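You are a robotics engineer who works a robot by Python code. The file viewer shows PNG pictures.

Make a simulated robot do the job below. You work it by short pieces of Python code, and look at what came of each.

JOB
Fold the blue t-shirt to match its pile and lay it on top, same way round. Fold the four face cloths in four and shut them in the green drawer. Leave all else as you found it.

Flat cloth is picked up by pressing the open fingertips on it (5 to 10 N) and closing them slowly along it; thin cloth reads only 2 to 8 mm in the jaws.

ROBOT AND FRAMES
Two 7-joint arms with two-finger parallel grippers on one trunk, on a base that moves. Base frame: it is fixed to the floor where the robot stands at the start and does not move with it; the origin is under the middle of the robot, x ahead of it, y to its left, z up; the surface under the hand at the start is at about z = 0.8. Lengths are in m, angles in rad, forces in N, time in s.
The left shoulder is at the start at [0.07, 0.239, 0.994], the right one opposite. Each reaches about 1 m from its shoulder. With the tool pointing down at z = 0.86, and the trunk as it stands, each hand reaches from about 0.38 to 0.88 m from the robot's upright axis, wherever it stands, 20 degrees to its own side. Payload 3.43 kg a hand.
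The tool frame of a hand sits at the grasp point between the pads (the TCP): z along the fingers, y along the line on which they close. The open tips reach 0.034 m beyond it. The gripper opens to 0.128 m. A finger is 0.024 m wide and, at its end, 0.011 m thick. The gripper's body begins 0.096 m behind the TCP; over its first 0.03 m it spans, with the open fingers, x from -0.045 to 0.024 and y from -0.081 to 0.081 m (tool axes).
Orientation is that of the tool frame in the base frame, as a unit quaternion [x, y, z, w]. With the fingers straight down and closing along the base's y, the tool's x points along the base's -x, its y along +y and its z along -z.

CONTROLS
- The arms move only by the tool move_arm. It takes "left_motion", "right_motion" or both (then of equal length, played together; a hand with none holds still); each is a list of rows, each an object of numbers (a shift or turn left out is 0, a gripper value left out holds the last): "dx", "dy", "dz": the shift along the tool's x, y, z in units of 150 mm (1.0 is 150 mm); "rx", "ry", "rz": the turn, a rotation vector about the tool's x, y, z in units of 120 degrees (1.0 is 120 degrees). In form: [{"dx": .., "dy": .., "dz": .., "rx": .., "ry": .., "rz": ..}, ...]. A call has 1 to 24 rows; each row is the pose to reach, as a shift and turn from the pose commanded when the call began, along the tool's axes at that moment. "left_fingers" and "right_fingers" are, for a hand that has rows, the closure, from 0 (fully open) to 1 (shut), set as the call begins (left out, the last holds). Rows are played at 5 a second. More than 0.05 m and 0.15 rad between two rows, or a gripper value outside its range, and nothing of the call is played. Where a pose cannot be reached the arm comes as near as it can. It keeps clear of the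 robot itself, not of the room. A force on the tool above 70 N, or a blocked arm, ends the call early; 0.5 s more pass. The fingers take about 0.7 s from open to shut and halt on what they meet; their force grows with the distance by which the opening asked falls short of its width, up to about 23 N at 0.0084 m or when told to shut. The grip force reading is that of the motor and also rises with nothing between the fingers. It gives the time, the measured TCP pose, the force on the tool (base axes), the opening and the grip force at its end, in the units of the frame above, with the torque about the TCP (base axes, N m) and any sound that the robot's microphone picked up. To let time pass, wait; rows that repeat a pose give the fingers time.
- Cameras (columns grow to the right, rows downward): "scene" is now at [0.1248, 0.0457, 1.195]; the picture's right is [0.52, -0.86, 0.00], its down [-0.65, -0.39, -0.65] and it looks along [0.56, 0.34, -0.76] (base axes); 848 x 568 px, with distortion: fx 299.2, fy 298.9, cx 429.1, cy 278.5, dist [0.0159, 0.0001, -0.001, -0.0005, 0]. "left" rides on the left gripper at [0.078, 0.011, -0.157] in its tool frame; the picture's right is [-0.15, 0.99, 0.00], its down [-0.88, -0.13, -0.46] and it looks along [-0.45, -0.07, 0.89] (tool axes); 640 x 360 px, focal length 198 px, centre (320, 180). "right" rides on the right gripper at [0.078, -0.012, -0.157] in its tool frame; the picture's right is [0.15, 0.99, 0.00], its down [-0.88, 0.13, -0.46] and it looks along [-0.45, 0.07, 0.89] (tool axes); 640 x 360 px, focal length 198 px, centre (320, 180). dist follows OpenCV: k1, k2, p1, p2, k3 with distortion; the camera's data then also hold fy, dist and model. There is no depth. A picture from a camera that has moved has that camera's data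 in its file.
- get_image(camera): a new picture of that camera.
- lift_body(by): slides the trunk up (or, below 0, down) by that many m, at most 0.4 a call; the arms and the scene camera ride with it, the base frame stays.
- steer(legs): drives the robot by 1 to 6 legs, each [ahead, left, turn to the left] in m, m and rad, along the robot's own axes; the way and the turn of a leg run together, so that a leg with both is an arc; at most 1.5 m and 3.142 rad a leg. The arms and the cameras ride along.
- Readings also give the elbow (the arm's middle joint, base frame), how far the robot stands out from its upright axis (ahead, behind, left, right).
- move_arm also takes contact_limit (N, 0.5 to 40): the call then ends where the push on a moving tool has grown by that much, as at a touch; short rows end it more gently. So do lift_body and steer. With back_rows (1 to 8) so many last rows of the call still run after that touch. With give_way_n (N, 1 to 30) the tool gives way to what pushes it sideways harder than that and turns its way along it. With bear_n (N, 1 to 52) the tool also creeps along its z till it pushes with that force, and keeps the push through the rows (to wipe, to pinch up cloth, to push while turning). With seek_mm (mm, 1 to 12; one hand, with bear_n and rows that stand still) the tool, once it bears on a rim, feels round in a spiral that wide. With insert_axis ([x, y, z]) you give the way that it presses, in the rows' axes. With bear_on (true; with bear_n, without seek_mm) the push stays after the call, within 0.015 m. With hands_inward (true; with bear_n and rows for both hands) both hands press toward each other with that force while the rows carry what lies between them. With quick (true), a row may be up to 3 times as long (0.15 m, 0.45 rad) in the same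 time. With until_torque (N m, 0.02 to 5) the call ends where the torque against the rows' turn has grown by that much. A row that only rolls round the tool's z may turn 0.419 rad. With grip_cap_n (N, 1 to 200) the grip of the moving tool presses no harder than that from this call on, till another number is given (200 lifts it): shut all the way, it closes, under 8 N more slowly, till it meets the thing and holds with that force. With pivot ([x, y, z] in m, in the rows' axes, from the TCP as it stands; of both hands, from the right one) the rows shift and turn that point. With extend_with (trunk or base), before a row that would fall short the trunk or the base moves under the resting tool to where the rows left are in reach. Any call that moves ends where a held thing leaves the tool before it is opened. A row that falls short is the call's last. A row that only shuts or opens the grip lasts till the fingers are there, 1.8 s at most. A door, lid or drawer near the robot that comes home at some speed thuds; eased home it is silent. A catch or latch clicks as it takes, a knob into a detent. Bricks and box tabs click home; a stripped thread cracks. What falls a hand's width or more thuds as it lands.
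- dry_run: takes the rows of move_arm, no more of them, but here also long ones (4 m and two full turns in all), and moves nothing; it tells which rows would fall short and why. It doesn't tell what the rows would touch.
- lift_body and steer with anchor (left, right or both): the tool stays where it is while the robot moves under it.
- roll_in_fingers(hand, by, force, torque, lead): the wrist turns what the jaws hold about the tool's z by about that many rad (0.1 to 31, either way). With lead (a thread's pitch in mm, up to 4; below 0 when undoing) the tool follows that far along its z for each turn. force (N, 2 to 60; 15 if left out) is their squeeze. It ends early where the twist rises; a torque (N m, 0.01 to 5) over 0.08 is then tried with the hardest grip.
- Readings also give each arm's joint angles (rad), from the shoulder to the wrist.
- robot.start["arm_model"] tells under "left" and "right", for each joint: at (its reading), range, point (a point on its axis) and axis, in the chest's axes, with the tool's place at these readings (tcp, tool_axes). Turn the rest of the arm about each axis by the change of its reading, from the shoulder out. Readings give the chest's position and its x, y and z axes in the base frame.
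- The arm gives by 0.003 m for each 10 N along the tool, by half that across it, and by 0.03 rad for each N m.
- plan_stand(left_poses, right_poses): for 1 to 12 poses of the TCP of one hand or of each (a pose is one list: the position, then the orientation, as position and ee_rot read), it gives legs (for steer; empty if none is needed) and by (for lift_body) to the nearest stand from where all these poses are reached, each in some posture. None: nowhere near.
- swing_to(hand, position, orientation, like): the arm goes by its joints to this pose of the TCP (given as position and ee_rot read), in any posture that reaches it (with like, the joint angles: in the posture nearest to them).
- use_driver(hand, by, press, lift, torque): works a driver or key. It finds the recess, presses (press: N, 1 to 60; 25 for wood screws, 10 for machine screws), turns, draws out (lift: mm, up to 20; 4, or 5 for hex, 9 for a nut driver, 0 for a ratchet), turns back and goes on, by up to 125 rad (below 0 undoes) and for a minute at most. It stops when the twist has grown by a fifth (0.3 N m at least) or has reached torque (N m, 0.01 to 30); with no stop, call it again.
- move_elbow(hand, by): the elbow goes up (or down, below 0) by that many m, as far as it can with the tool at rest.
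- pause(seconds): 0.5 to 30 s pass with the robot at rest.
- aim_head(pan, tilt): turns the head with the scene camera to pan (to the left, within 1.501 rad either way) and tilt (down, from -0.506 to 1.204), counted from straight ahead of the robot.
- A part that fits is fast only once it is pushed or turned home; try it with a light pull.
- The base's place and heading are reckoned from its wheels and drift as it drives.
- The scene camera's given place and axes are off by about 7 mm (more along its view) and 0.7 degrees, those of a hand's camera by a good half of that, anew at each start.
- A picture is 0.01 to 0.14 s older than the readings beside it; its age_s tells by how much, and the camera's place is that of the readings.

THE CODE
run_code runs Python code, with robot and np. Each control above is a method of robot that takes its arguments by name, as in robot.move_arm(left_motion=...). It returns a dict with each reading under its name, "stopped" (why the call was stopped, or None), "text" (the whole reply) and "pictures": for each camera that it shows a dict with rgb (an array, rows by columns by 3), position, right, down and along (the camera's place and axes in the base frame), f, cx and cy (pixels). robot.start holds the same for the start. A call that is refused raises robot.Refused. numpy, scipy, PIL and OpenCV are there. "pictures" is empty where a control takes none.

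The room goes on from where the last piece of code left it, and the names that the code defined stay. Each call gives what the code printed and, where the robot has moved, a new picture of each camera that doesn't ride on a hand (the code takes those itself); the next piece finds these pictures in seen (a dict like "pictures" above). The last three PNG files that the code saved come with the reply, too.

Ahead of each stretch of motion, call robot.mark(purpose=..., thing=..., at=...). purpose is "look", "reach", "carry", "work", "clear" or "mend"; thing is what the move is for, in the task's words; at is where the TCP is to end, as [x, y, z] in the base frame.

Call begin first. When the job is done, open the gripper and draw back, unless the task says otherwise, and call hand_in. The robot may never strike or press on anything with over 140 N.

Request:
begin()

```text
The code runs in /workdir/runs/start0.
time_s: 0.0
left_position: [0.4262, 0.4859, 0.8811]
left_ee_rot: [0.001, 1.0, -0.001, 0.001]
left_ft_force: [0.0, 0.0, 0.0]
left_ft_torque: [0.0, 0.0, 0.0]
left_finger_gap: 0.1281
left_finger_force: 0.1
left_joint angles: [2.398, 1.428, -2.108, 2.093, 1.805, -1.758, 0.654]
left_elbow: [0.142, 0.66, 1.048]
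right_position: [0.3574, 0.0573, 0.8313]
right_ee_rot: [0.0, 1.0, -0.001, -0.001]
right_ft_force: [0.0, 0.0, 0.0]
right_ft_torque: [0.0, 0.0, 0.0]
right_finger_gap: 0.1281
right_finger_force: 0.0
right_joint angles: [1.616, 0.091, -1.381, 2.19, -1.422, 1.702, -1.028]
right_elbow: [0.499, -0.247, 1.02]
trunk travel left (down, up): [-0.475, 0.465]
robot x, y, heading: [-0.0004, -0.0004, -0.001]
stands out: [0.58, 0.3, 0.74, 0.32]
chest position: [0.0031, 0.0022, 0.994]
chest axes: [[1.0, 0.0, -0.0032], [-0.0001, 1.0, -0.0021], [0.0032, 0.0021, 1.0]]
head pan, tilt: [0.545, 0.859]
at 0 s; pictures: scene
```

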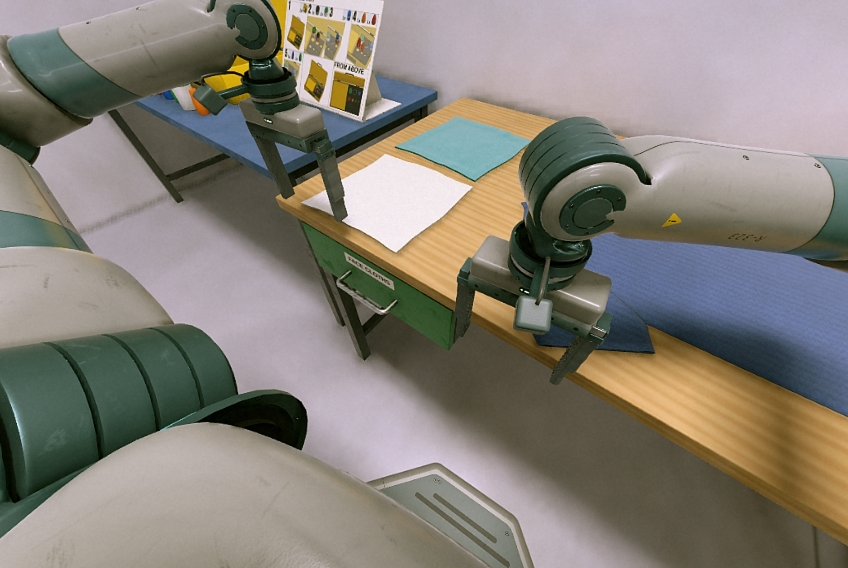

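```python
from PIL import Image
import json
def show(d,ind=0):
    for k,v in d.items():
        if k=='pictures':
            for c,p in v.items(): print(' pic',c,{kk:(vv if kk!='rgb' else vv.shape) for kk,vv in p.items()})
        else: print(k,':',v)
show(robot.start)
def save(p,name,s=1):
    im=Image.fromarray(np.asarray(p['rgb']).astype(np.uint8))
    if s!=1: im=im.resize((int(im.width*s),int(im.height*s)),Image.LANCZOS)
    im.save(name)
for c in ['left','right']:
    r=robot.get_image(camera=c)
    print(r.keys())
    save(r['pictures'][c],c+'.png',2)
print([m for m in dir(robot) if not m.startswith('_')])
```

```text
stopped : None
text : time_s: 0.0
left_position: [0.4262, 0.4859, 0.8811]
left_ee_rot: [0.001, 1.0, -0.001, 0.001]
left_ft_force: [0.0, 0.0, 0.0]
left_ft_torque: [0.0, 0.0, 0.0]
left_finger_gap: 0.1281
left_finger_force: 0.1
left_joint angles: [2.398, 1.428, -2.108, 2.093, 1.805, -1.758, 0.654]
left_elbow: [0.142, 0.66, 1.048]
right_position: [0.3574, 0.0573, 0.8313]
right_ee_rot: [0.0, 1.0, -0.001, -0.001]
right_ft_force: [0.0, 0.0, 0.0]
right_ft_torque: [0.0, 0.0, 0.0]
right_finger_gap: 0.1281
right_finger_force: 0.0
right_joint angles: [1.616, 0.091, -1.381, 2.19, -1.422, 1.702, -1.028]
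right_elbow: [0.499, -0.247, 1.02]
trunk travel left (down, up): [-0.475, 0.465]
robot x, y, heading: [-0.0004, -0.0004, -0.001]
stands out: [0.58, 0.3, 0.74, 0.32]
chest position: [0.0031, 0.0022, 0.994]
chest axes: [[1.0, 0.0, -0.0032], [-0.0001, 1.0, -0.0021], [0.0032, 0.0021, 1.0]]
head pan, tilt: [0.545, 0.859]
time_s : 0.0
left_position : [0.4262, 0.4859, 0.8811]
left_ee_rot : [0.001, 1.0, -0.001, 0.001]
left_ft_force : [0.0, 0.0, 0.0]
left_ft_torque : [0.0, 0.0, 0.0]
left_finger_gap : 0.1281
left_finger_force : 0.1
left_joint angles : [2.398, 1.428, -2.108, 2.093, 1.805, -1.758, 0.654]
left_elbow : [0.142, 0.66, 1.048]
right_position : [0.3574, 0.0573, 0.8313]
right_ee_rot : [0.0, 1.0, -0.001, -0.001]
right_ft_force : [0.0, 0.0, 0.0]
right_ft_torque : [0.0, 0.0, 0.0]
right_finger_gap : 0.1281
right_finger_force : 0.0
right_joint angles : [1.616, 0.091, -1.381, 2.19, -1.422, 1.702, -1.028]
right_elbow : [0.499, -0.247, 1.02]
trunk travel left (down, up) : [-0.475, 0.465]
robot x, y, heading : [-0.0004, -0.0004, -0.001]
stands out : [0.58, 0.3, 0.74, 0.32]
chest position : [0.0031, 0.0022, 0.994]
chest axes : [[1.0, 0.0, -0.0032], [-0.0001, 1.0, -0.0021], [0.0032, 0.0021, 1.0]]
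head pan, tilt : [0.545, 0.859]
 pic scene {'position': array([0.1248, 0.0457, 1.195 ]), 'right': array([ 5.181e-01, -8.553e-01,  2.000e-04]), 'down': array([-0.6492, -0.3934, -0.6509]), 'along': array([ 0.5568,  0.3371, -0.7591]), 'f': 299.2, 'cx': 429.1, 'cy': 278.5, 'fy': 298.9, 'dist': array([ 0.0159,  0.0001, -0.001 , -0.0005,  0.    ]), 'model': 'radial', 'age_s': 0.042, 'rgb': (568, 848, 3)}
 pic right {'position': array([0.28  , 0.0465, 0.9883]), 'right': array([-1.463e-01,  9.892e-01, -9.000e-04]), 'down': array([0.881 , 0.1306, 0.4546]), 'along': array([ 0.4499,  0.0658, -0.8906]), 'f': 198.2, 'cx': 320.0, 'cy': 180.0, 'age_s': 0.02, 'rgb': (360, 640, 3)}
 pic left {'position': array([0.3482, 0.4973, 1.0375]), 'right': array([ 0.1471,  0.9891, -0.0021]), 'down': array([ 0.8797, -0.1299,  0.4574]), 'along': array([ 0.4522, -0.0691, -0.8892]), 'f': 198.2, 'cx': 320.0, 'cy': 180.0, 'age_s': 0.043, 'rgb': (360, 640, 3)}
arm_model : {'left': {'at': [2.39756, 1.42855, -2.10766, 2.0923, 1.80432, -1.75842, 0.65415], 'range': [[-1.15192, 2.96706], [-0.40143, 2.56563], [-2.56563, 2.56563], [0.03491, 2.51327], [-2.86234, 2.86234], [-2.00713, 2.00713], [-3.00197, 3.00197]], 'point': [[0.0668, 0.1612, 0.0009], [0.0668, 0.2373, 0.0011], [0.0791, 0.3645, 0.0148], [0.1389, 0.6573, 0.056], [0.2408, 0.6187, 0.0843], [0.4187, 0.4816, 0.1281], [0.4192, 0.4817, 0.0731]], 'axis': [[0.0, -1.0, -0.0021], [-0.7379, -0.0015, 0.6749], [-0.0957, -0.9897, -0.1068], [0.2925, 0.0746, -0.9534], [-0.7773, 0.5992, -0.1916], [-0.6096, -0.7927, -0.0062], [-0.0079, -0.0018, 1.0]], 'slides': [False, False, False, False, False, False, False], 'tcp': [0.4206, 0.482, -0.1078], 'tool_axes': [[-1.0, 0.0015, -0.0079], [0.0014, 1.0, 0.0018], [0.0079, 0.0018, -1.0]]}, 'right': {'at': [1.61652, 0.09128, -1.38073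, 2.19091, -1.42209, 1.70205, -1.0273], 'range': [[-1.15192, 2.96706], [-0.40143, 2.56563], [-2.56563, 2.56563], [0.03491, 2.51327], [-2.86234, 2.86234], [-2.00713, 2.00713], [-3.00197, 3.00197]], 'point': [[0.0669, -0.1654, 0.0002], [0.0669, -0.2416, 0.0001], [0.1947, -0.2533, 0.0063], [0.4956, -0.2488, 0.0272], [0.4683, -0.1413, 0.0462], [0.3509, 0.0529, 0.0761], [0.3512, 0.0531, 0.0211]], 'axis': [[0.0, -1.0, -0.0021], [0.0488, 0.0021, -0.9988], [0.9946, -0.0913, 0.0484], [-0.0651, -0.1902, 0.9796], [-0.5128, 0.8485, 0.1307], [-0.8562, -0.5165, -0.0059], [0.0052, 0.0029, -1.0]], 'slides': [False, False, False, False, False, False, False], 'tcp': [0.3521, 0.0536, -0.1599], 'tool_axes': [[-1.0, 0.0008, -0.0052], [0.0007, 1.0, 0.0029], [0.0052, 0.0029, -1.0]]}}
dict_keys(['stopped', 'text', 'taken', 'pictures'])
dict_keys(['stopped', 'text', 'taken', 'pictures'])
['Refused', 'start']
at 0 s; pictures: left.png, right.png
```

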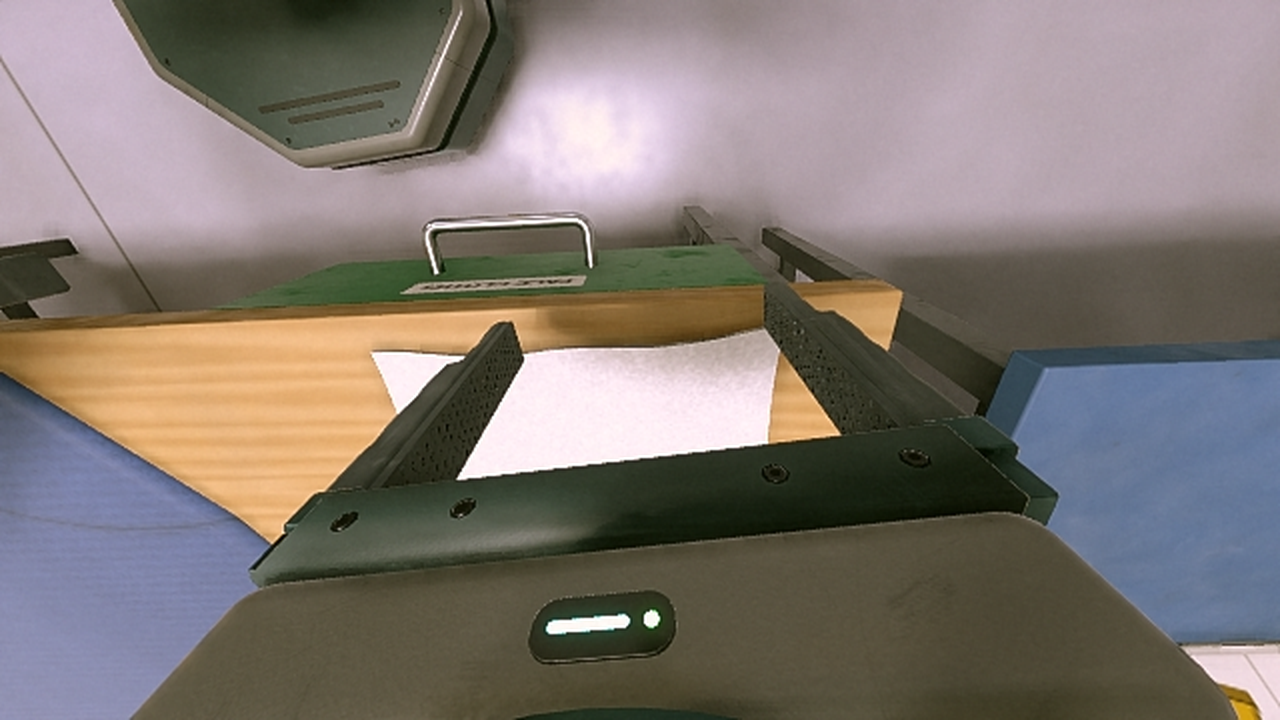

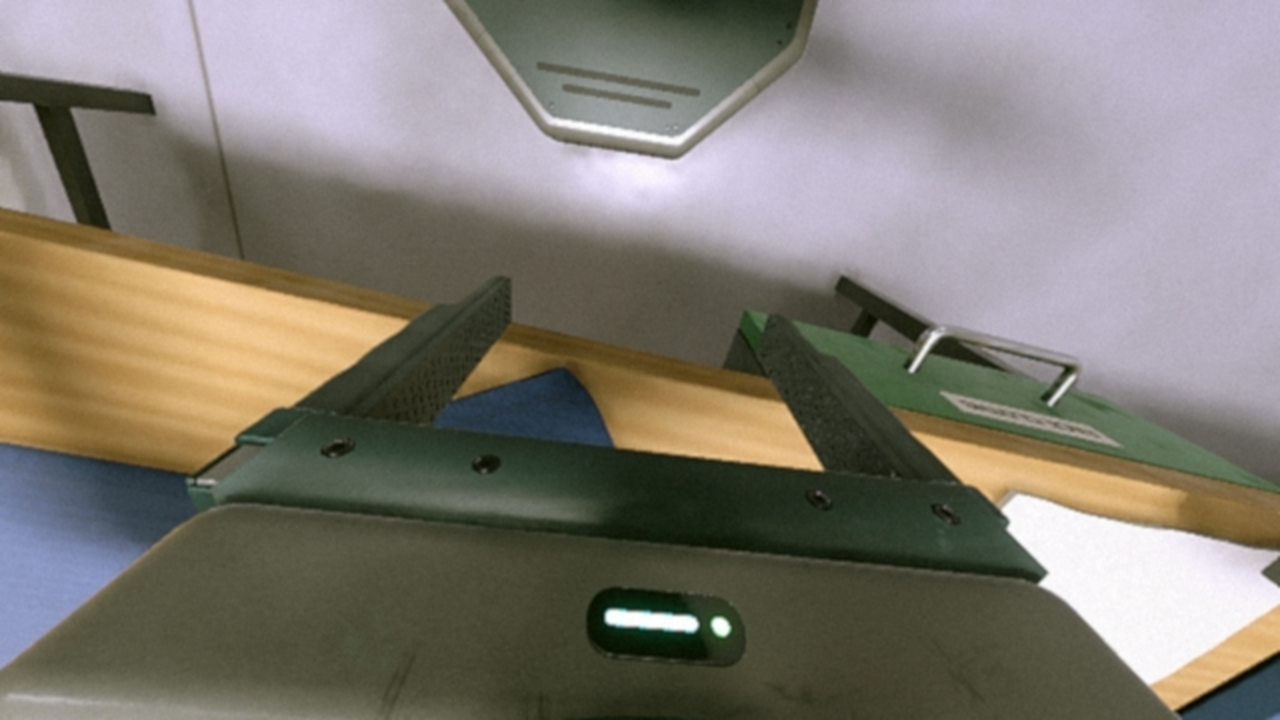

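```python
robot.mark(purpose="look", thing="table with the blue t-shirt and its pile", at=[0.3574,0.0573,0.8313])
r=robot.aim_head(pan=-0.5,tilt=0.75)
print(r['text'])
P_a=robot.get_image(camera='scene')['pictures']['scene']
save(P_a,'a.png',2)
```

```text
time_s: 1.7
left_position: [0.4263, 0.4863, 0.8808]
left_ee_rot: [0.001, 1.0, -0.002, 0.0]
left_ft_force: [0.2, 0.3, 0.1]
left_ft_torque: [-0.05, 0.03, 0.01]
left_finger_gap: 0.1281
left_finger_force: 0.2
left_joint angles: [2.396, 1.429, -2.108, 2.091, 1.805, -1.758, 0.653]
left_elbow: [0.142, 0.66, 1.048]
right_position: [0.3575, 0.0576, 0.8315]
right_ee_rot: [0.0, 1.0, -0.001, -0.001]
right_ft_force: [-0.3, 0.2, 0.0]
right_ft_torque: [-0.03, -0.05, 0.0]
right_finger_gap: 0.1281
right_finger_force: 0.1
right_joint angles: [1.616, 0.091, -1.381, 2.189, -1.421, 1.703, -1.028]
right_elbow: [0.499, -0.246, 1.02]
trunk travel left (down, up): [-0.475, 0.465]
robot x, y, heading: [-0.0004, -0.0004, -0.001]
stands out: [0.58, 0.3, 0.74, 0.32]
chest position: [0.0031, 0.0021, 0.994]
chest axes: [[1.0, 0.0, -0.0032], [-0.0001, 1.0, -0.0021], [0.0032, 0.0021, 1.0]]
head pan, tilt: [-0.499, 0.75]
at 2 s; pictures: scene, a.png
```

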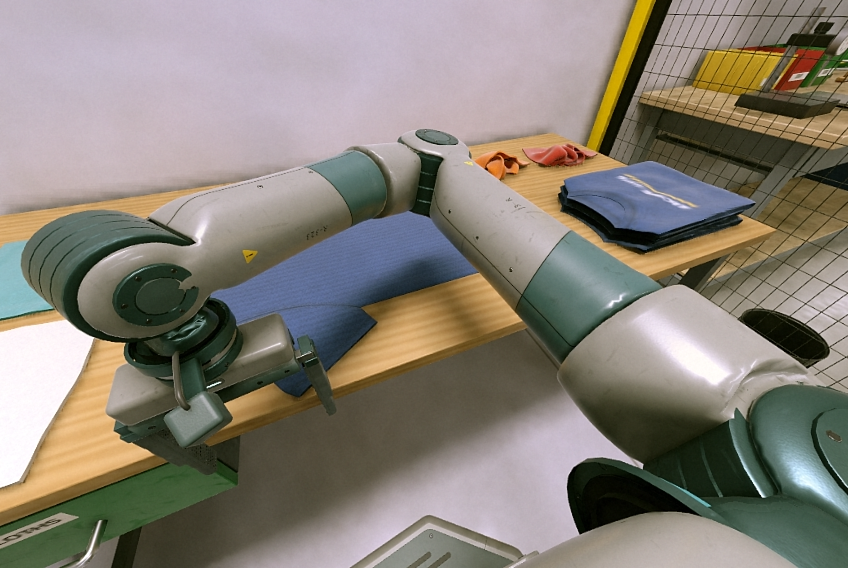

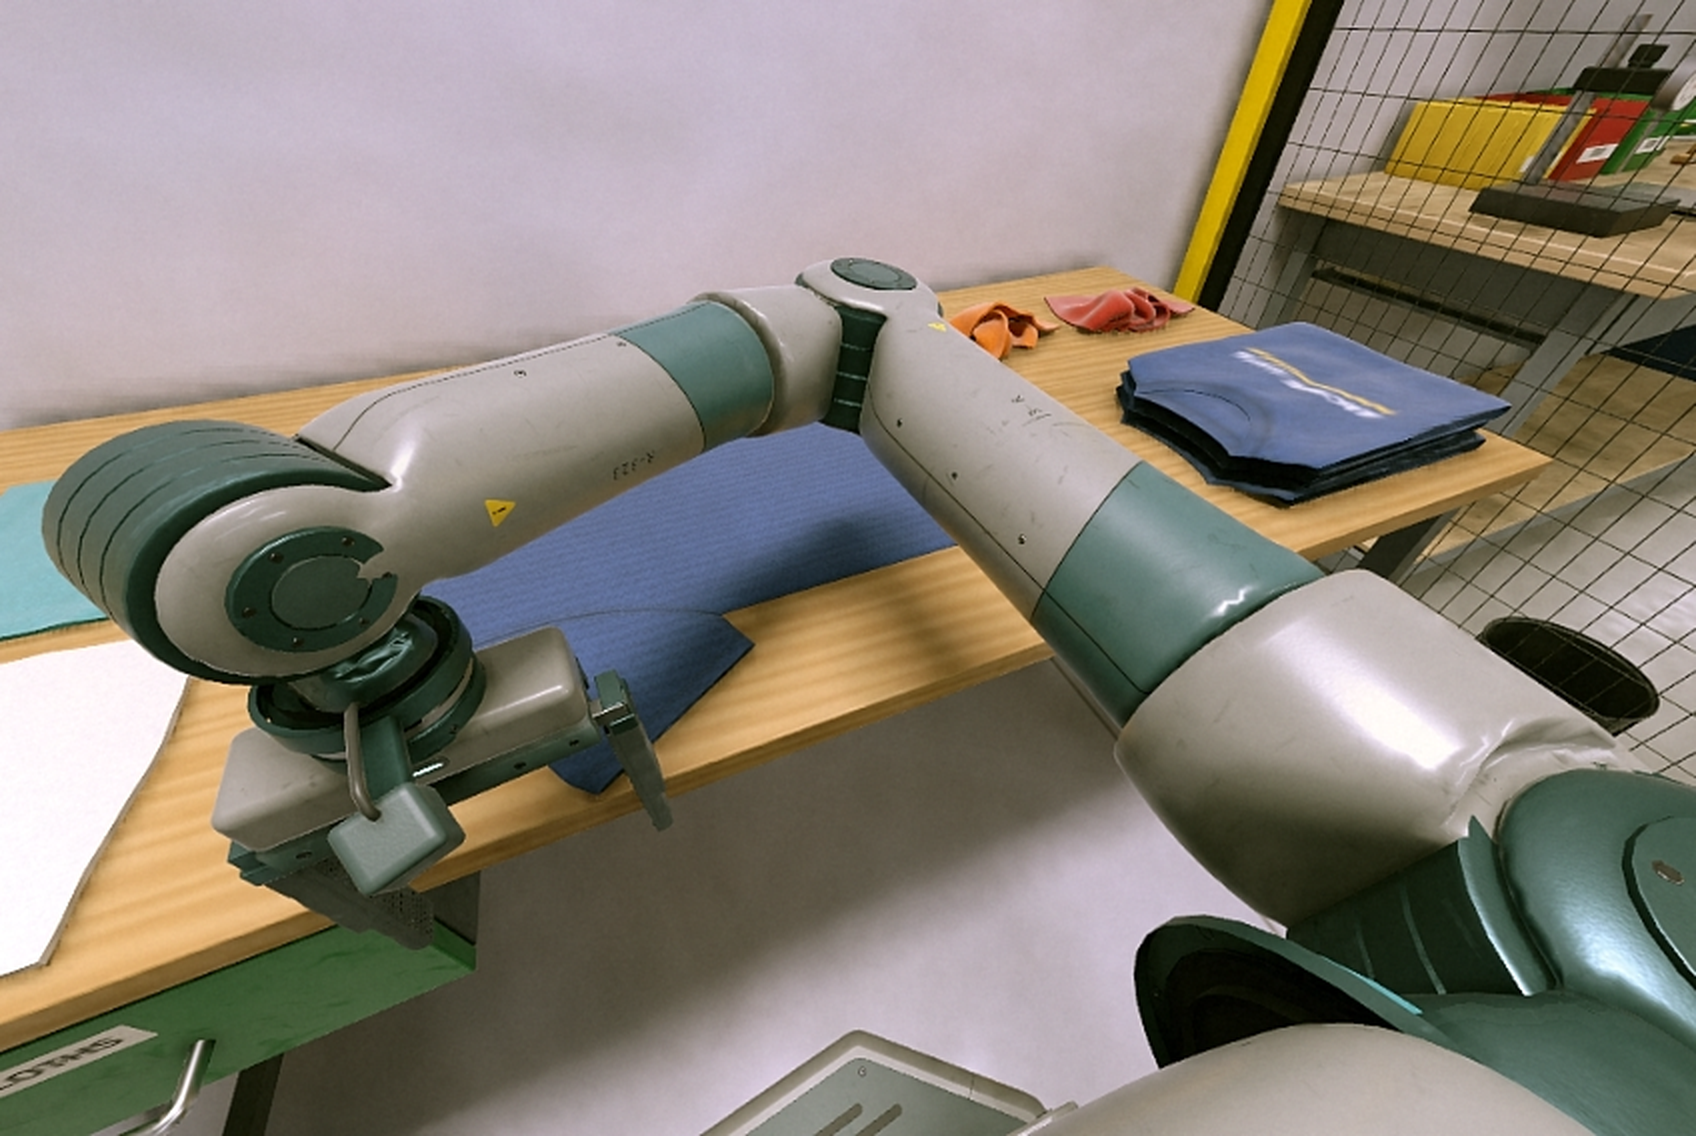

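```python
import cv2, time
from scipy.spatial.transform import Rotation as Rot, Slerp
np.set_printoptions(precision=4,suppress=True,linewidth=160)
def KD(p):
    K=np.array([[p['f'],0,p['cx']],[0,p.get('fy',p['f']),p['cy']],[0,0,1.]])
    D=np.array(p.get('dist',np.zeros(5)),float)
    return K,D
def Rc(p):
    M=np.array([p['right'],p['down'],p['along']],float).T
    U,_,V=np.linalg.svd(M); return U@V
def ray(p,u,v):
    K,D=KD(p)
    n=cv2.undistortPoints(np.array([[[u,v]]],float),K,D)[0,0]
    d=Rc(p)@np.array([n[0],n[1],1.]); return np.array(p['position'],float),d/np.linalg.norm(d)
def bp(p,u,v,z):
    o,d=ray(p,u,v); return o+d*(z-o[2])/d[2]
def proj(p,X):
    X=np.atleast_2d(np.array(X,float)); K,D=KD(p)
    Xc=(X-np.array(p['position']))@Rc(p)
    uv,_=cv2.projectPoints(Xc.reshape(-1,1,3),np.zeros(3),np.zeros(3),K,D)
    return uv.reshape(-1,2)
def tri(obs):
    A=np.zeros((3,3));b=np.zeros(3);rs=[]
    for p,u,v in obs:
        o,d=ray(p,u,v);M=np.eye(3)-np.outer(d,d);A+=M;b+=M@o;rs.append((o,M))
    X=np.linalg.solve(A,b)
    return X,[round(float(np.linalg.norm(M@(X-o))),4) for o,M in rs]
def pic(c='scene'): return robot.get_image(camera=c)['pictures'][c]
def crop(p,box,name,s=4,grid=20):
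    from PIL import ImageDraw
    im=Image.fromarray(np.asarray(p['rgb']).astype(np.uint8)).crop(box)
    im=im.resize((im.width*s,im.height*s),Image.BICUBIC); d=ImageDraw.Draw(im)
    if grid:
        for u in range((box[0]//grid+1)*grid,box[2],grid):
            x=(u-box[0]+.5)*s; d.line([x,0,x,8],fill=(255,0,0)); d.text((x+2,8),str(u),fill=(255,0,0))
        for v in range((box[1]//grid+1)*grid,box[3],grid):
            y=(v-box[1]+.5)*s; d.line([0,y,8,y],fill=(255,0,0)); d.text((10,y-5),str(v),fill=(255,0,0))
    im.save(name)
def ortho(p,z,xr,yr,name=None,res=0.001,grid=0.05,marks=None):
    # top view: up = +x, left = +y
    from PIL import ImageDraw
    xs=np.arange(xr[1],xr[0],-res); ys=np.arange(yr[1],yr[0],-res)
    Y,X=np.meshgrid(ys,xs)
    P=np.stack([X.ravel(),Y.ravel(),np.full(X.size,z)],1)
    K,D=KD(p); Xc=(P-np.array(p['position']))@Rc(p)
    zc=np.maximum(Xc[:,2],1e-3); a=Xc[:,0]/zc; b=Xc[:,1]/zc; r2=a*a+b*b
    f=1+D[0]*r2+D[1]*r2*r2
    a2=a*f+2*D[2]*a*b+D[3]*(r2+2*a*a); b2=b*f+D[2]*(r2+2*b*b)+2*D[3]*a*b
    u=K[0,0]*a2+K[0,2]; v=K[1,1]*b2+K[1,2]; bad=(Xc[:,2]<0.01)|(r2>9); u[bad]=-9; v[bad]=-9
    out=cv2.remap(np.asarray(p['rgb']).astype(np.uint8),u.reshape(X.shape).astype(np.float32),v.reshape(X.shape).astype(np.float32),cv2.INTER_CUBIC)
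    if name:
        im=Image.fromarray(out); d=ImageDraw.Draw(im,'RGBA')
        if grid:
            for x in np.arange(np.ceil(xr[0]/grid)*grid,xr[1],grid):
                yy=(xr[1]-x)/res; d.line([0,yy,im.width,yy],fill=(255,255,255,60)); d.text((2,yy-11),'%.2f'%x,fill=(255,0,0,255))
            for y in np.arange(np.ceil(yr[0]/grid)*grid,yr[1],grid):
                xx=(yr[1]-y)/res; d.line([xx,0,xx,im.height],fill=(255,255,255,60)); d.text((xx+2,2),'%.2f'%y,fill=(255,0,0,255))
        for m in (marks or []):
            xx=(yr[1]-m[1])/res; yy=(xr[1]-m[0])/res; d.ellipse([xx-3,yy-3,xx+3,yy+3],outline=(255,0,255,255),width=2)
        im.save(name)
    return out
P0=robot.start['pictures']['scene']; PL0=pic('left'); PR0=pic('right')
print('sleeve tip',tri([(P_a,298.5,396.5),(PR0,281.5,184)]))
print('white near right',tri([(P0,396,252),(PL0,186,176),(PR0,506,246),(P_a,23,482)]))
print('white near left',tri([(P0,301,203),(PL0,383,164)]))
print('table corner',tri([(P0,276,197),(PL0,451,145)]))
```

```text
sleeve tip (array([0.3759, 0.023 , 0.817 ]), [0.0006, 0.0006])
white near right (array([0.4332, 0.307 , 0.8034]), [0.0025, 0.0022, 0.0015, 0.0033])
white near left (array([0.449 , 0.5604, 0.8121]), [0.0029, 0.0029])
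table corner (array([0.4469, 0.6493, 0.7944]), [0.0003, 0.0003])
at 2 s; pictures: none, as the robot has not moved
```

```python
ortho(P0,0.803,(0.2,1.2),(-0.4,0.9),'o0.png')
ortho(P_a,0.803,(0.1,1.2),(-1.2,0.5),'o1.png')
```

```text
at 2 s; pictures: o0.png, o1.png
```

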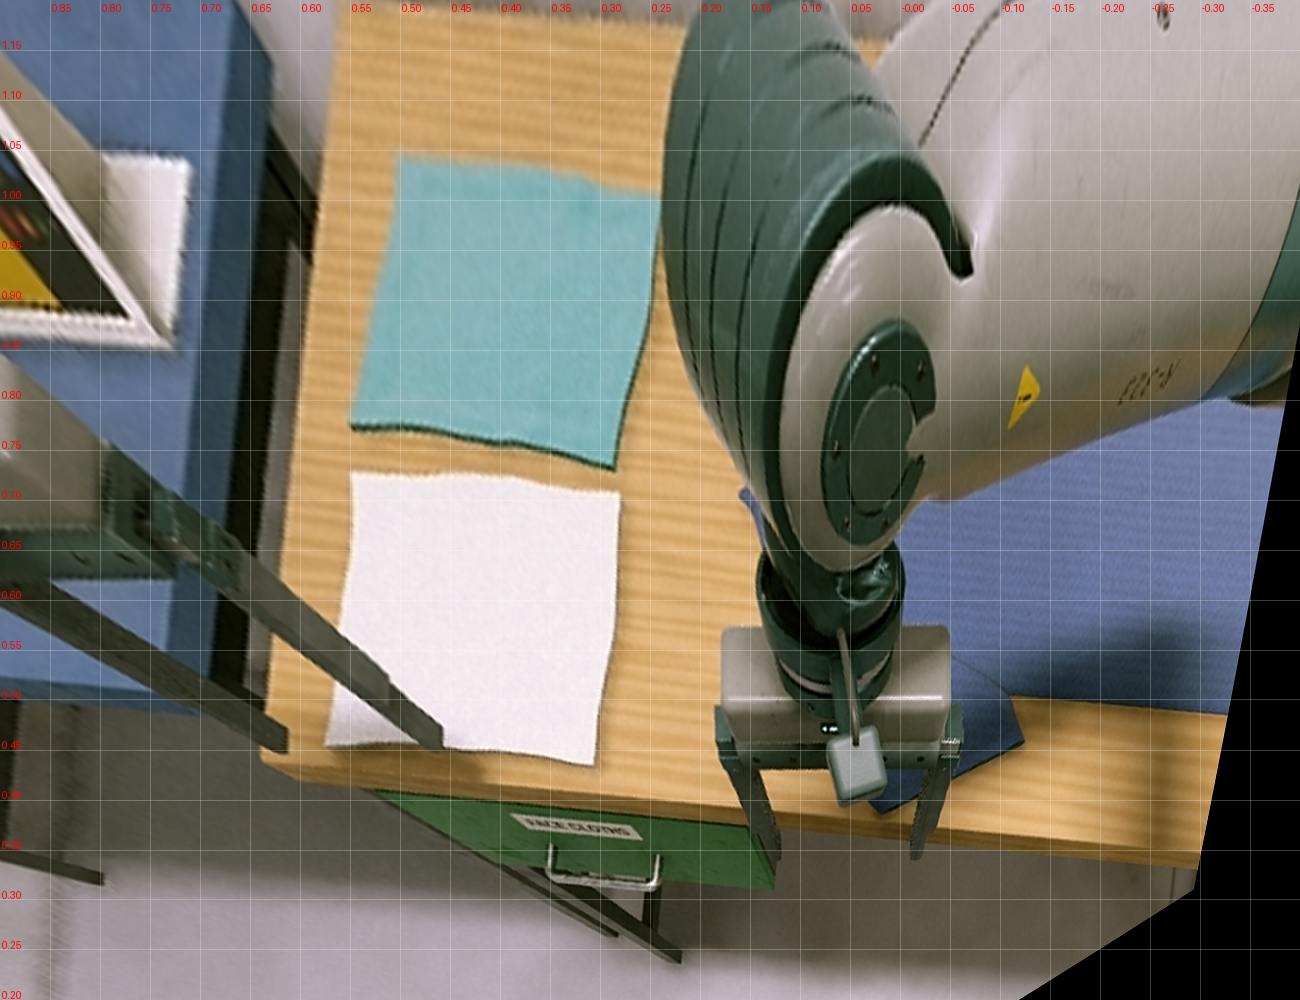

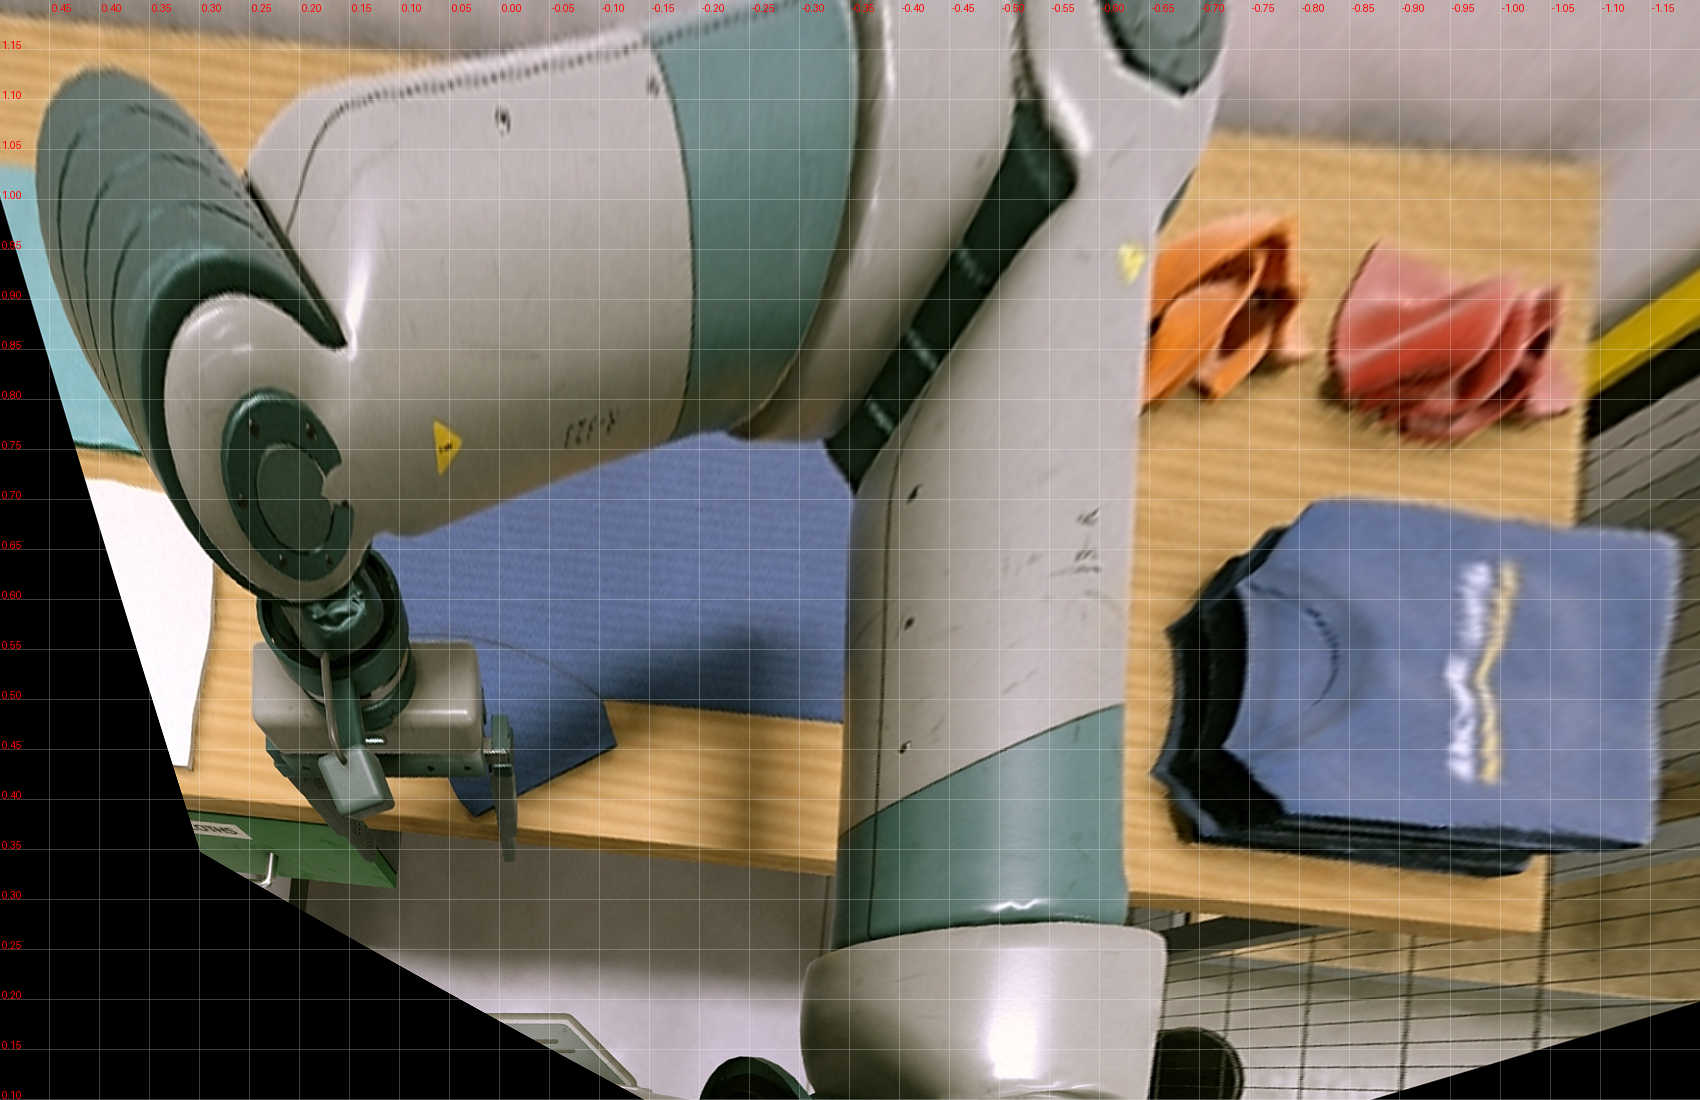

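```python
S={}
def upd(r):
    for k,v in r.items():
        if k not in('pictures','text'): S[k]=v
    return r
upd(r)
def Rdown(yaw=0.,tilt=0.,roll=0.):
    # yaw about base z; tilt>0: fingertips lean toward the yawed +x (forward); roll>0: fingertips lean toward yawed +y
    R0=Rot.from_quat([0,1,0,0])
    return Rot.from_euler('z',yaw)*Rot.from_euler('x',roll)*Rot.from_euler('y',-tilt)*R0
def cur(h): return np.array(S[h+'_position'],float),Rot.from_quat(S[h+'_ee_rot'])
def torows(h,poses,base=None):
    p0,R0=base if base is not None else cur(h); rows=[]
    for p,R in poses:
        d=R0.inv().apply(np.array(p)-p0)/0.15; w=(R0.inv()*R).as_rotvec()/np.radians(120)
        rows.append(dict(dx=float(d[0]),dy=float(d[1]),dz=float(d[2]),rx=float(w[0]),ry=float(w[1]),rz=float(w[2])))
    return rows
def densify(start,wps,rnd=0.04):
    # polyline with rounded corners -> dense list of (p,R), and its cost parameter
    W=[start]+[(np.array(p,float),R) for p,R in wps]
    n=len(W); sl=Slerp(np.arange(n),Rot.concatenate([w[1] for w in W])); Pp=np.array([w[0] for w in W])
    ts=np.linspace(0,n-1,200*(n-1)+1)
    Q=np.stack([np.interp(ts,np.arange(n),Pp[:,k]) for k in range(3)],1)
    for i in range(1,n-1):
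        l0=np.linalg.norm(Pp[i]-Pp[i-1]); l1=np.linalg.norm(Pp[i+1]-Pp[i])
        if min(l0,l1)<1e-4 or rnd<=0: continue
        rr=min(rnd,0.45*l0,0.45*l1); a=rr/l0; b=rr/l1
        A=Pp[i]+(Pp[i-1]-Pp[i])*a; B=Pp[i]+(Pp[i+1]-Pp[i])*b
        m=(ts>=i-a)&(ts<=i+b); u=np.where(ts[m]<i,0.5*(ts[m]-(i-a))/a,0.5+0.5*(ts[m]-i)/b)[:,None]
        Q[m]=(1-u)**2*A+2*u*(1-u)*Pp[i]+u*u*B
    return ts,Q,sl(ts)
def plan(paths,step=0.04,astep=0.13,rnd=0.04,ease=True,n=None):
    # paths: {hand:[(p,R),...]}; with equally many waypoints the hands are synchronised by waypoint
    D={h:densify(cur(h),w,rnd) for h,w in paths.items()}
    C={}
    for h,(ts,Q,R) in D.items():
        C[h]=np.maximum(np.linalg.norm(np.diff(Q,axis=0),axis=1)/step,(R[:-1].inv()*R[1:]).magnitude()/astep)+1e-9
    if len(set(len(c) for c in C.values()))==1:
        cm=np.max(list(C.values()),axis=0); C={h:cm for h in C}
    tot=max(c.sum() for c in C.values())
    N=n or int(np.ceil(tot+(1.0 if ease and tot>1 else 0))); N=max(N,1)
    wt=np.ones(N)
    if ease and N>=3: wt[0]=wt[-1]=0.5
    fr=np.cumsum(wt)/wt.sum(); out={}
    for h,(ts,Q,R) in D.items():
        cs=np.r_[0,np.cumsum(C[h])]; cs/=cs[-1]
        idx=np.clip(np.searchsorted(cs,fr-1e-9),0,len(ts)-1); idx[-1]=len(ts)-1
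        out[h]=[(Q[i],R[int(i)]) for i in idx]
    return out
def brief(r):
    s='t=%.1f '%r['time_s']
    for h in('left','right'):
        s+='| %s %s F%s gap %.4f gf %.1f '%(h[0],np.round(r[h+'_position'],4),np.round(r[h+'_ft_force'],1),r[h+'_finger_gap'],r[h+'_finger_force'])
    print(s)
    if r.get('stopped'): print('  STOPPED:',r['stopped'])
    known=('time_s','left_','right_','trunk travel','robot x','stands out','chest','head pan')
    for l in r['text'].split('\n'):
        if l.strip() and not l.startswith(known): print('   >',l)
def go(left=None,right=None,lf=None,rf=None,step=0.04,astep=0.13,rnd=0.04,ease=True,n=None,hold=0,dry=False,quiet=False,**kw):
    paths={h:w for h,w in(('left',left),('right',right)) if w is not None}
    pl=plan(paths,step,astep,rnd,ease,n)
    for h in pl: pl[h]=pl[h]+[pl[h][-1]]*hold
    N=len(next(iter(pl.values())))
    if dry:
        idx=list(range(N)) if N<=24 else list(np.unique(np.linspace(0,N-1,24).astype(int)))
        a={h+'_motion':torows(h,[pl[h][i] for i in idx]) for h in pl}
        r=robot.dry_run(**a); print('dry',N,'rows:',r['text']); return r
    k=int(np.ceil(N/24)); per=int(np.ceil(N/k)); base={h:cur(h) for h in pl}
    for i in range(0,N,per):
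        a={h+'_motion':torows(h,pl[h][i:i+per],base[h]) for h in pl}
        if i==0:
            if lf is not None: a['left_fingers']=float(lf)
            if rf is not None: a['right_fingers']=float(rf)
        r=upd(robot.move_arm(**a,**kw)); base={h:cur(h) for h in pl}
        if r.get('stopped'): break
    if not quiet or r.get('stopped'): brief(r)
    return r
def clos(gap): return float(np.clip(1-gap/0.128,0,1))
print(Rdown(0).as_quat(),Rdown(0,0.3).apply([0,0,1]),Rdown(0,0,0.3).apply([0,0,1]))
go(right=[([0.33,-0.05,0.95],Rdown(0)),([0.30,-0.48,1.0],Rdown(-0.3))],dry=True)
```

```text
[0. 1. 0. 0.] [ 0.2955  0.     -0.9553] [ 0.      0.2955 -0.9553]
dry 16 rows: right hand would fall short: row 15, 16 (row 15: joint 1, 6 at its end (1 is at the shoulder); short by 0.024 m and 0.017 rad; another posture of the arm reaches the last pose; with extend_with the robot looks for a place from which the rows are in reach)
at 2 s; pictures: scene
```

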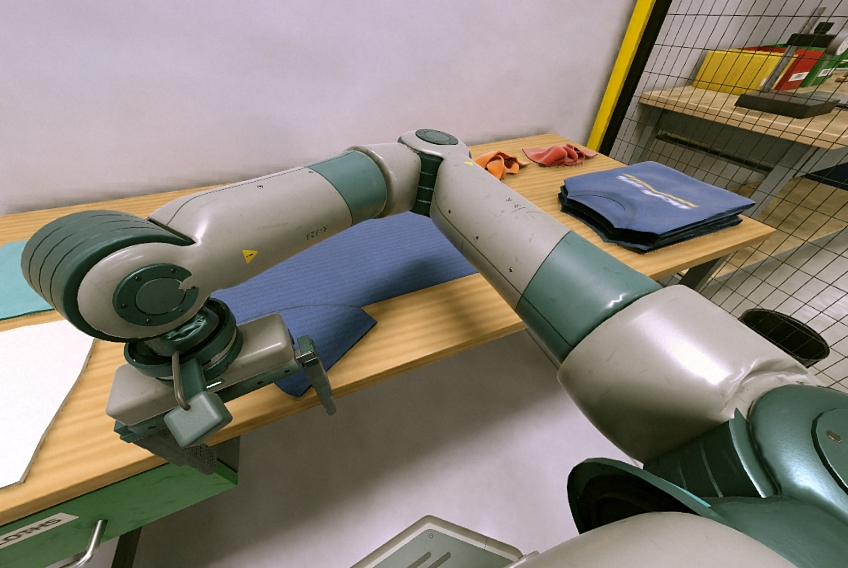

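```python
robot.mark(purpose="look", thing="blue t-shirt and its pile", at=[0.3575,0.0576,1.1315])
r=upd(robot.lift_body(by=0.3)); brief(r)
go(right=[([0.25,-0.55,1.0],Rdown(-0.4))],dry=True)
go(right=[([0.2,-0.52,0.95],Rdown(-0.4))],dry=True)
P_b=pic()
```

```text
t=6.0 | l [0.4268 0.4867 1.1801] F[ 0.3 -0.2 -0.4] gap 0.1281 gf 0.0 | r [0.3581 0.0578 1.1305] F[ 0.1 -0.2 -0.1] gap 0.1281 gf 0.1 
dry 17 rows: right hand would fall short: row 5, 6, 7, 8, 9, 10, 11, 12, 13, 14, 15, 16, 17 (row 5: joint 4 at its end (1 is at the shoulder); short by 0.039 m and 0.017 rad; another posture of the arm reaches the last pose; with extend_with the robot looks for a place from which the rows are in reach)
dry 17 rows: right hand would fall short: row 4, 5, 6, 7, 8, 9, 10, 11, 12, 13, 14, 15, 16, 17 (row 4: joint 4 at its end (1 is at the shoulder); short by 0.008 m and 0.0 rad; another posture of the arm reaches the last pose; with extend_with the robot looks for a place from which the rows are in reach)
at 6 s; pictures: scene
```

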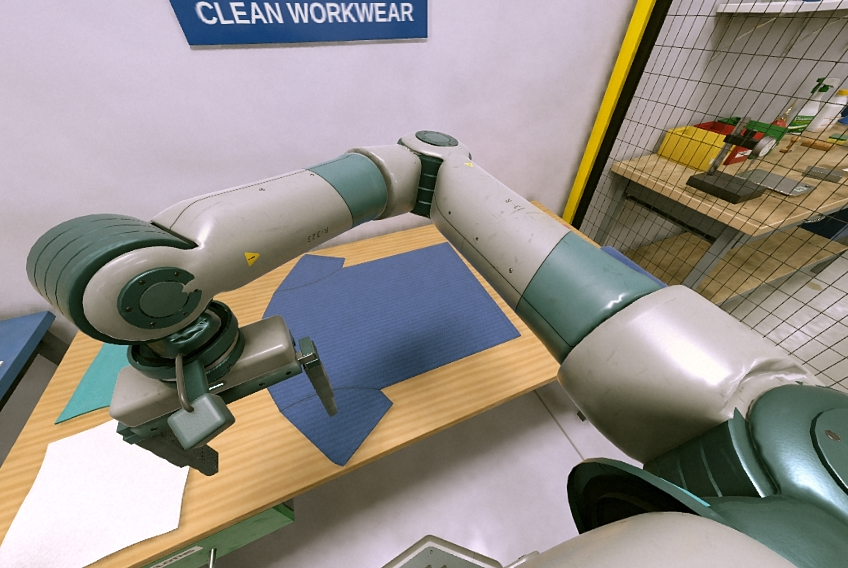

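```python
AM=robot.start['arm_model']
def fk(h,q,chest=None):
    m=AM[h]; R=np.eye(3); t=np.zeros(3); pts=[]
    for i in range(7):
        a=np.array(m['axis'][i]); a/=np.linalg.norm(a); p=np.array(m['point'][i]); pts.append(R@p+t)
        Ri=Rot.from_rotvec(a*(q[i]-m['at'][i])).as_matrix(); t=t+R@(p-Ri@p); R=R@Ri
    P=R@np.array(m['tcp'])+t; Rt=R@np.array(m['tool_axes']).T
    cp,ca=chest if chest is not None else (np.array(S['chest position']),np.array(S['chest axes']).T)
    return ca@P+cp, Rot.from_matrix(ca@Rt), [ca@x+cp for x in pts]
p,R,pts=fk('right',S['right_joint angles']); print(p,R.as_quat()); print(np.array(pts))
print(np.linalg.norm(pts[3]-pts[1]),np.linalg.norm(pts[5]-pts[3]))
go(right=[([0.46,-0.2,1.04],Rdown(-0.2)),([0.40,-0.5,1.0],Rdown(-0.5)),([0.2,-0.64,1.0],Rdown(-0.8))],rnd=0.1,dry=True)
ortho(P_b,0.803,(0.2,1.2),(-0.8,0.7),'o1.png')
```

```text
[0.3554 0.056  1.1319] [ 0.0007  1.     -0.0004  0.0002]
[[ 0.0711 -0.1625  1.2961]
 [ 0.0711 -0.2387  1.2962]
 [ 0.199  -0.2504  1.3016]
 [ 0.5    -0.2457  1.3203]
 [ 0.4727 -0.1381  1.3387]
 [ 0.3553  0.0562  1.3679]
 [ 0.3553  0.0562  1.3129]]
0.4296189044195429 0.33817303624045464
dry 22 rows: every row is in reach
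at 6 s; pictures: scene, o1.png
```

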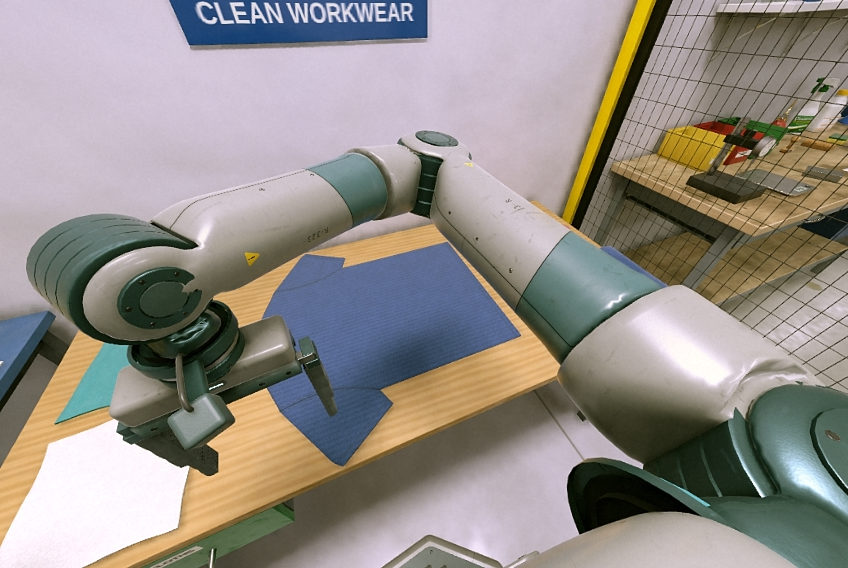

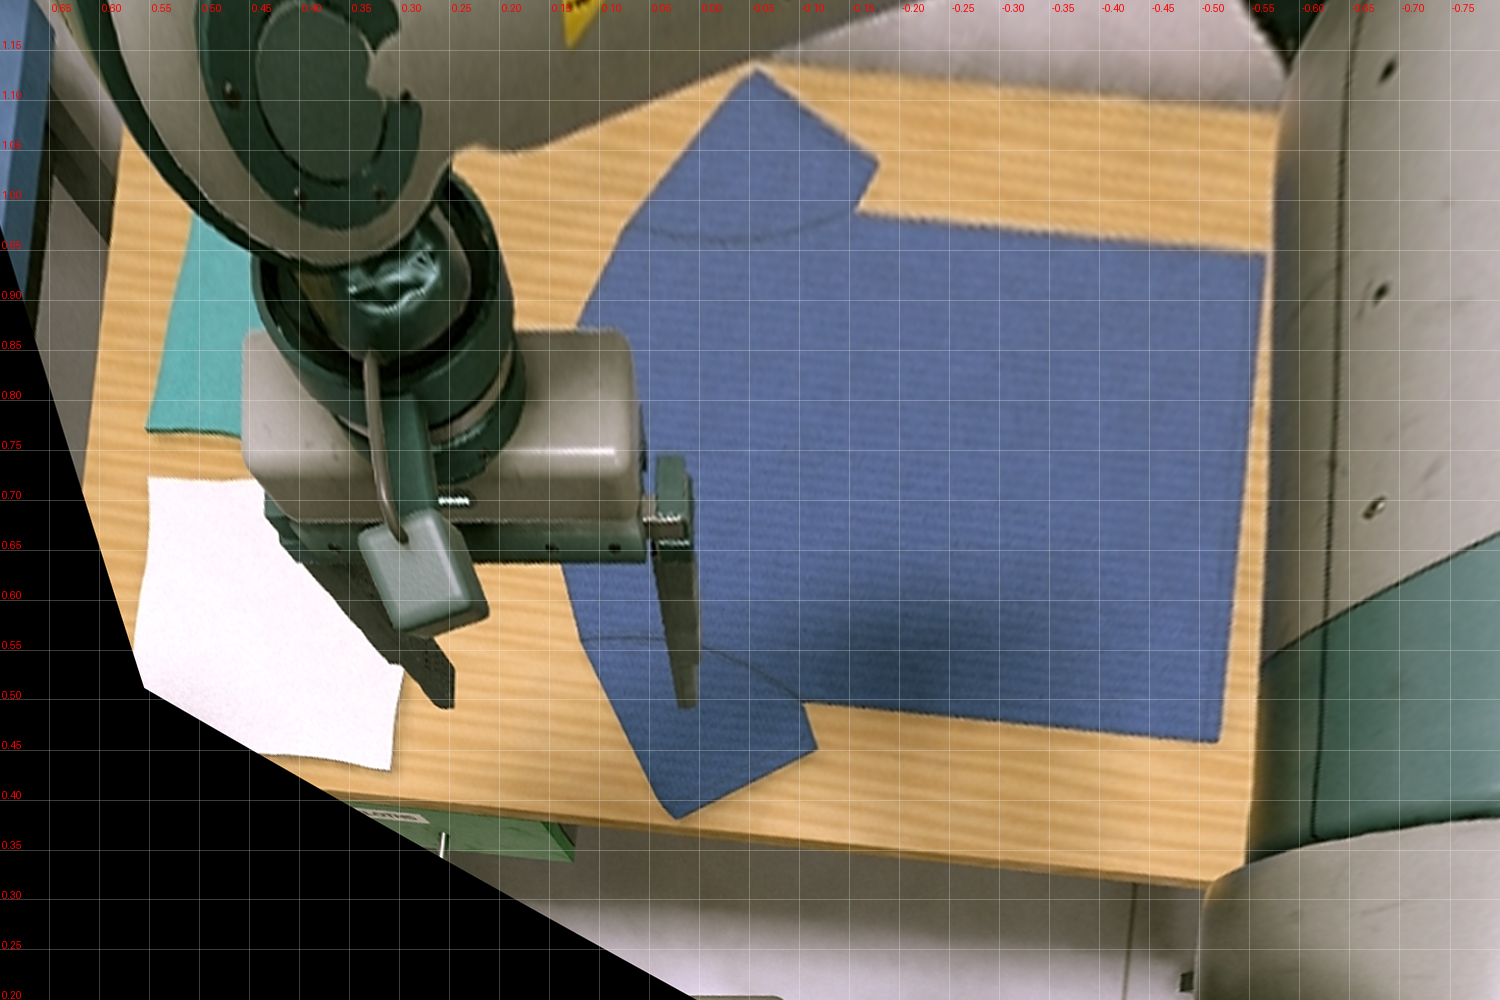

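```python
robot.mark(purpose="look", thing="blue t-shirt, its pile and the crumpled cloths", at=[0.2,-0.64,1.0])
r=go(right=[([0.46,-0.2,1.04],Rdown(-0.2)),([0.40,-0.5,1.0],Rdown(-0.5)),([0.2,-0.64,1.0],Rdown(-0.8))],rnd=0.1)
print(S['right_elbow'],S['right_joint angles'])
P_c=pic(); save(P_c,'a.png',2)
ortho(P_c,0.803,(0.2,1.2),(-1.2,0.7),'o1.png')
```

```text
t=11.9 | l [0.4264 0.4849 1.1815] F[ 0.8 -0.8  0. ] gap 0.1281 gf 0.1 | r [ 0.1982 -0.6412  1.0001] F[-0.3  0.2  0. ] gap 0.1281 gf 0.0 
   > right joints allow a turn about the tool's z of: [5.236, -0.698]
[-0.12, -0.62, 1.354] [1.26, 2.129, -1.62, 2.161, -1.604, 1.216, -2.311]
at 12 s; pictures: scene, a.png, o1.png
```

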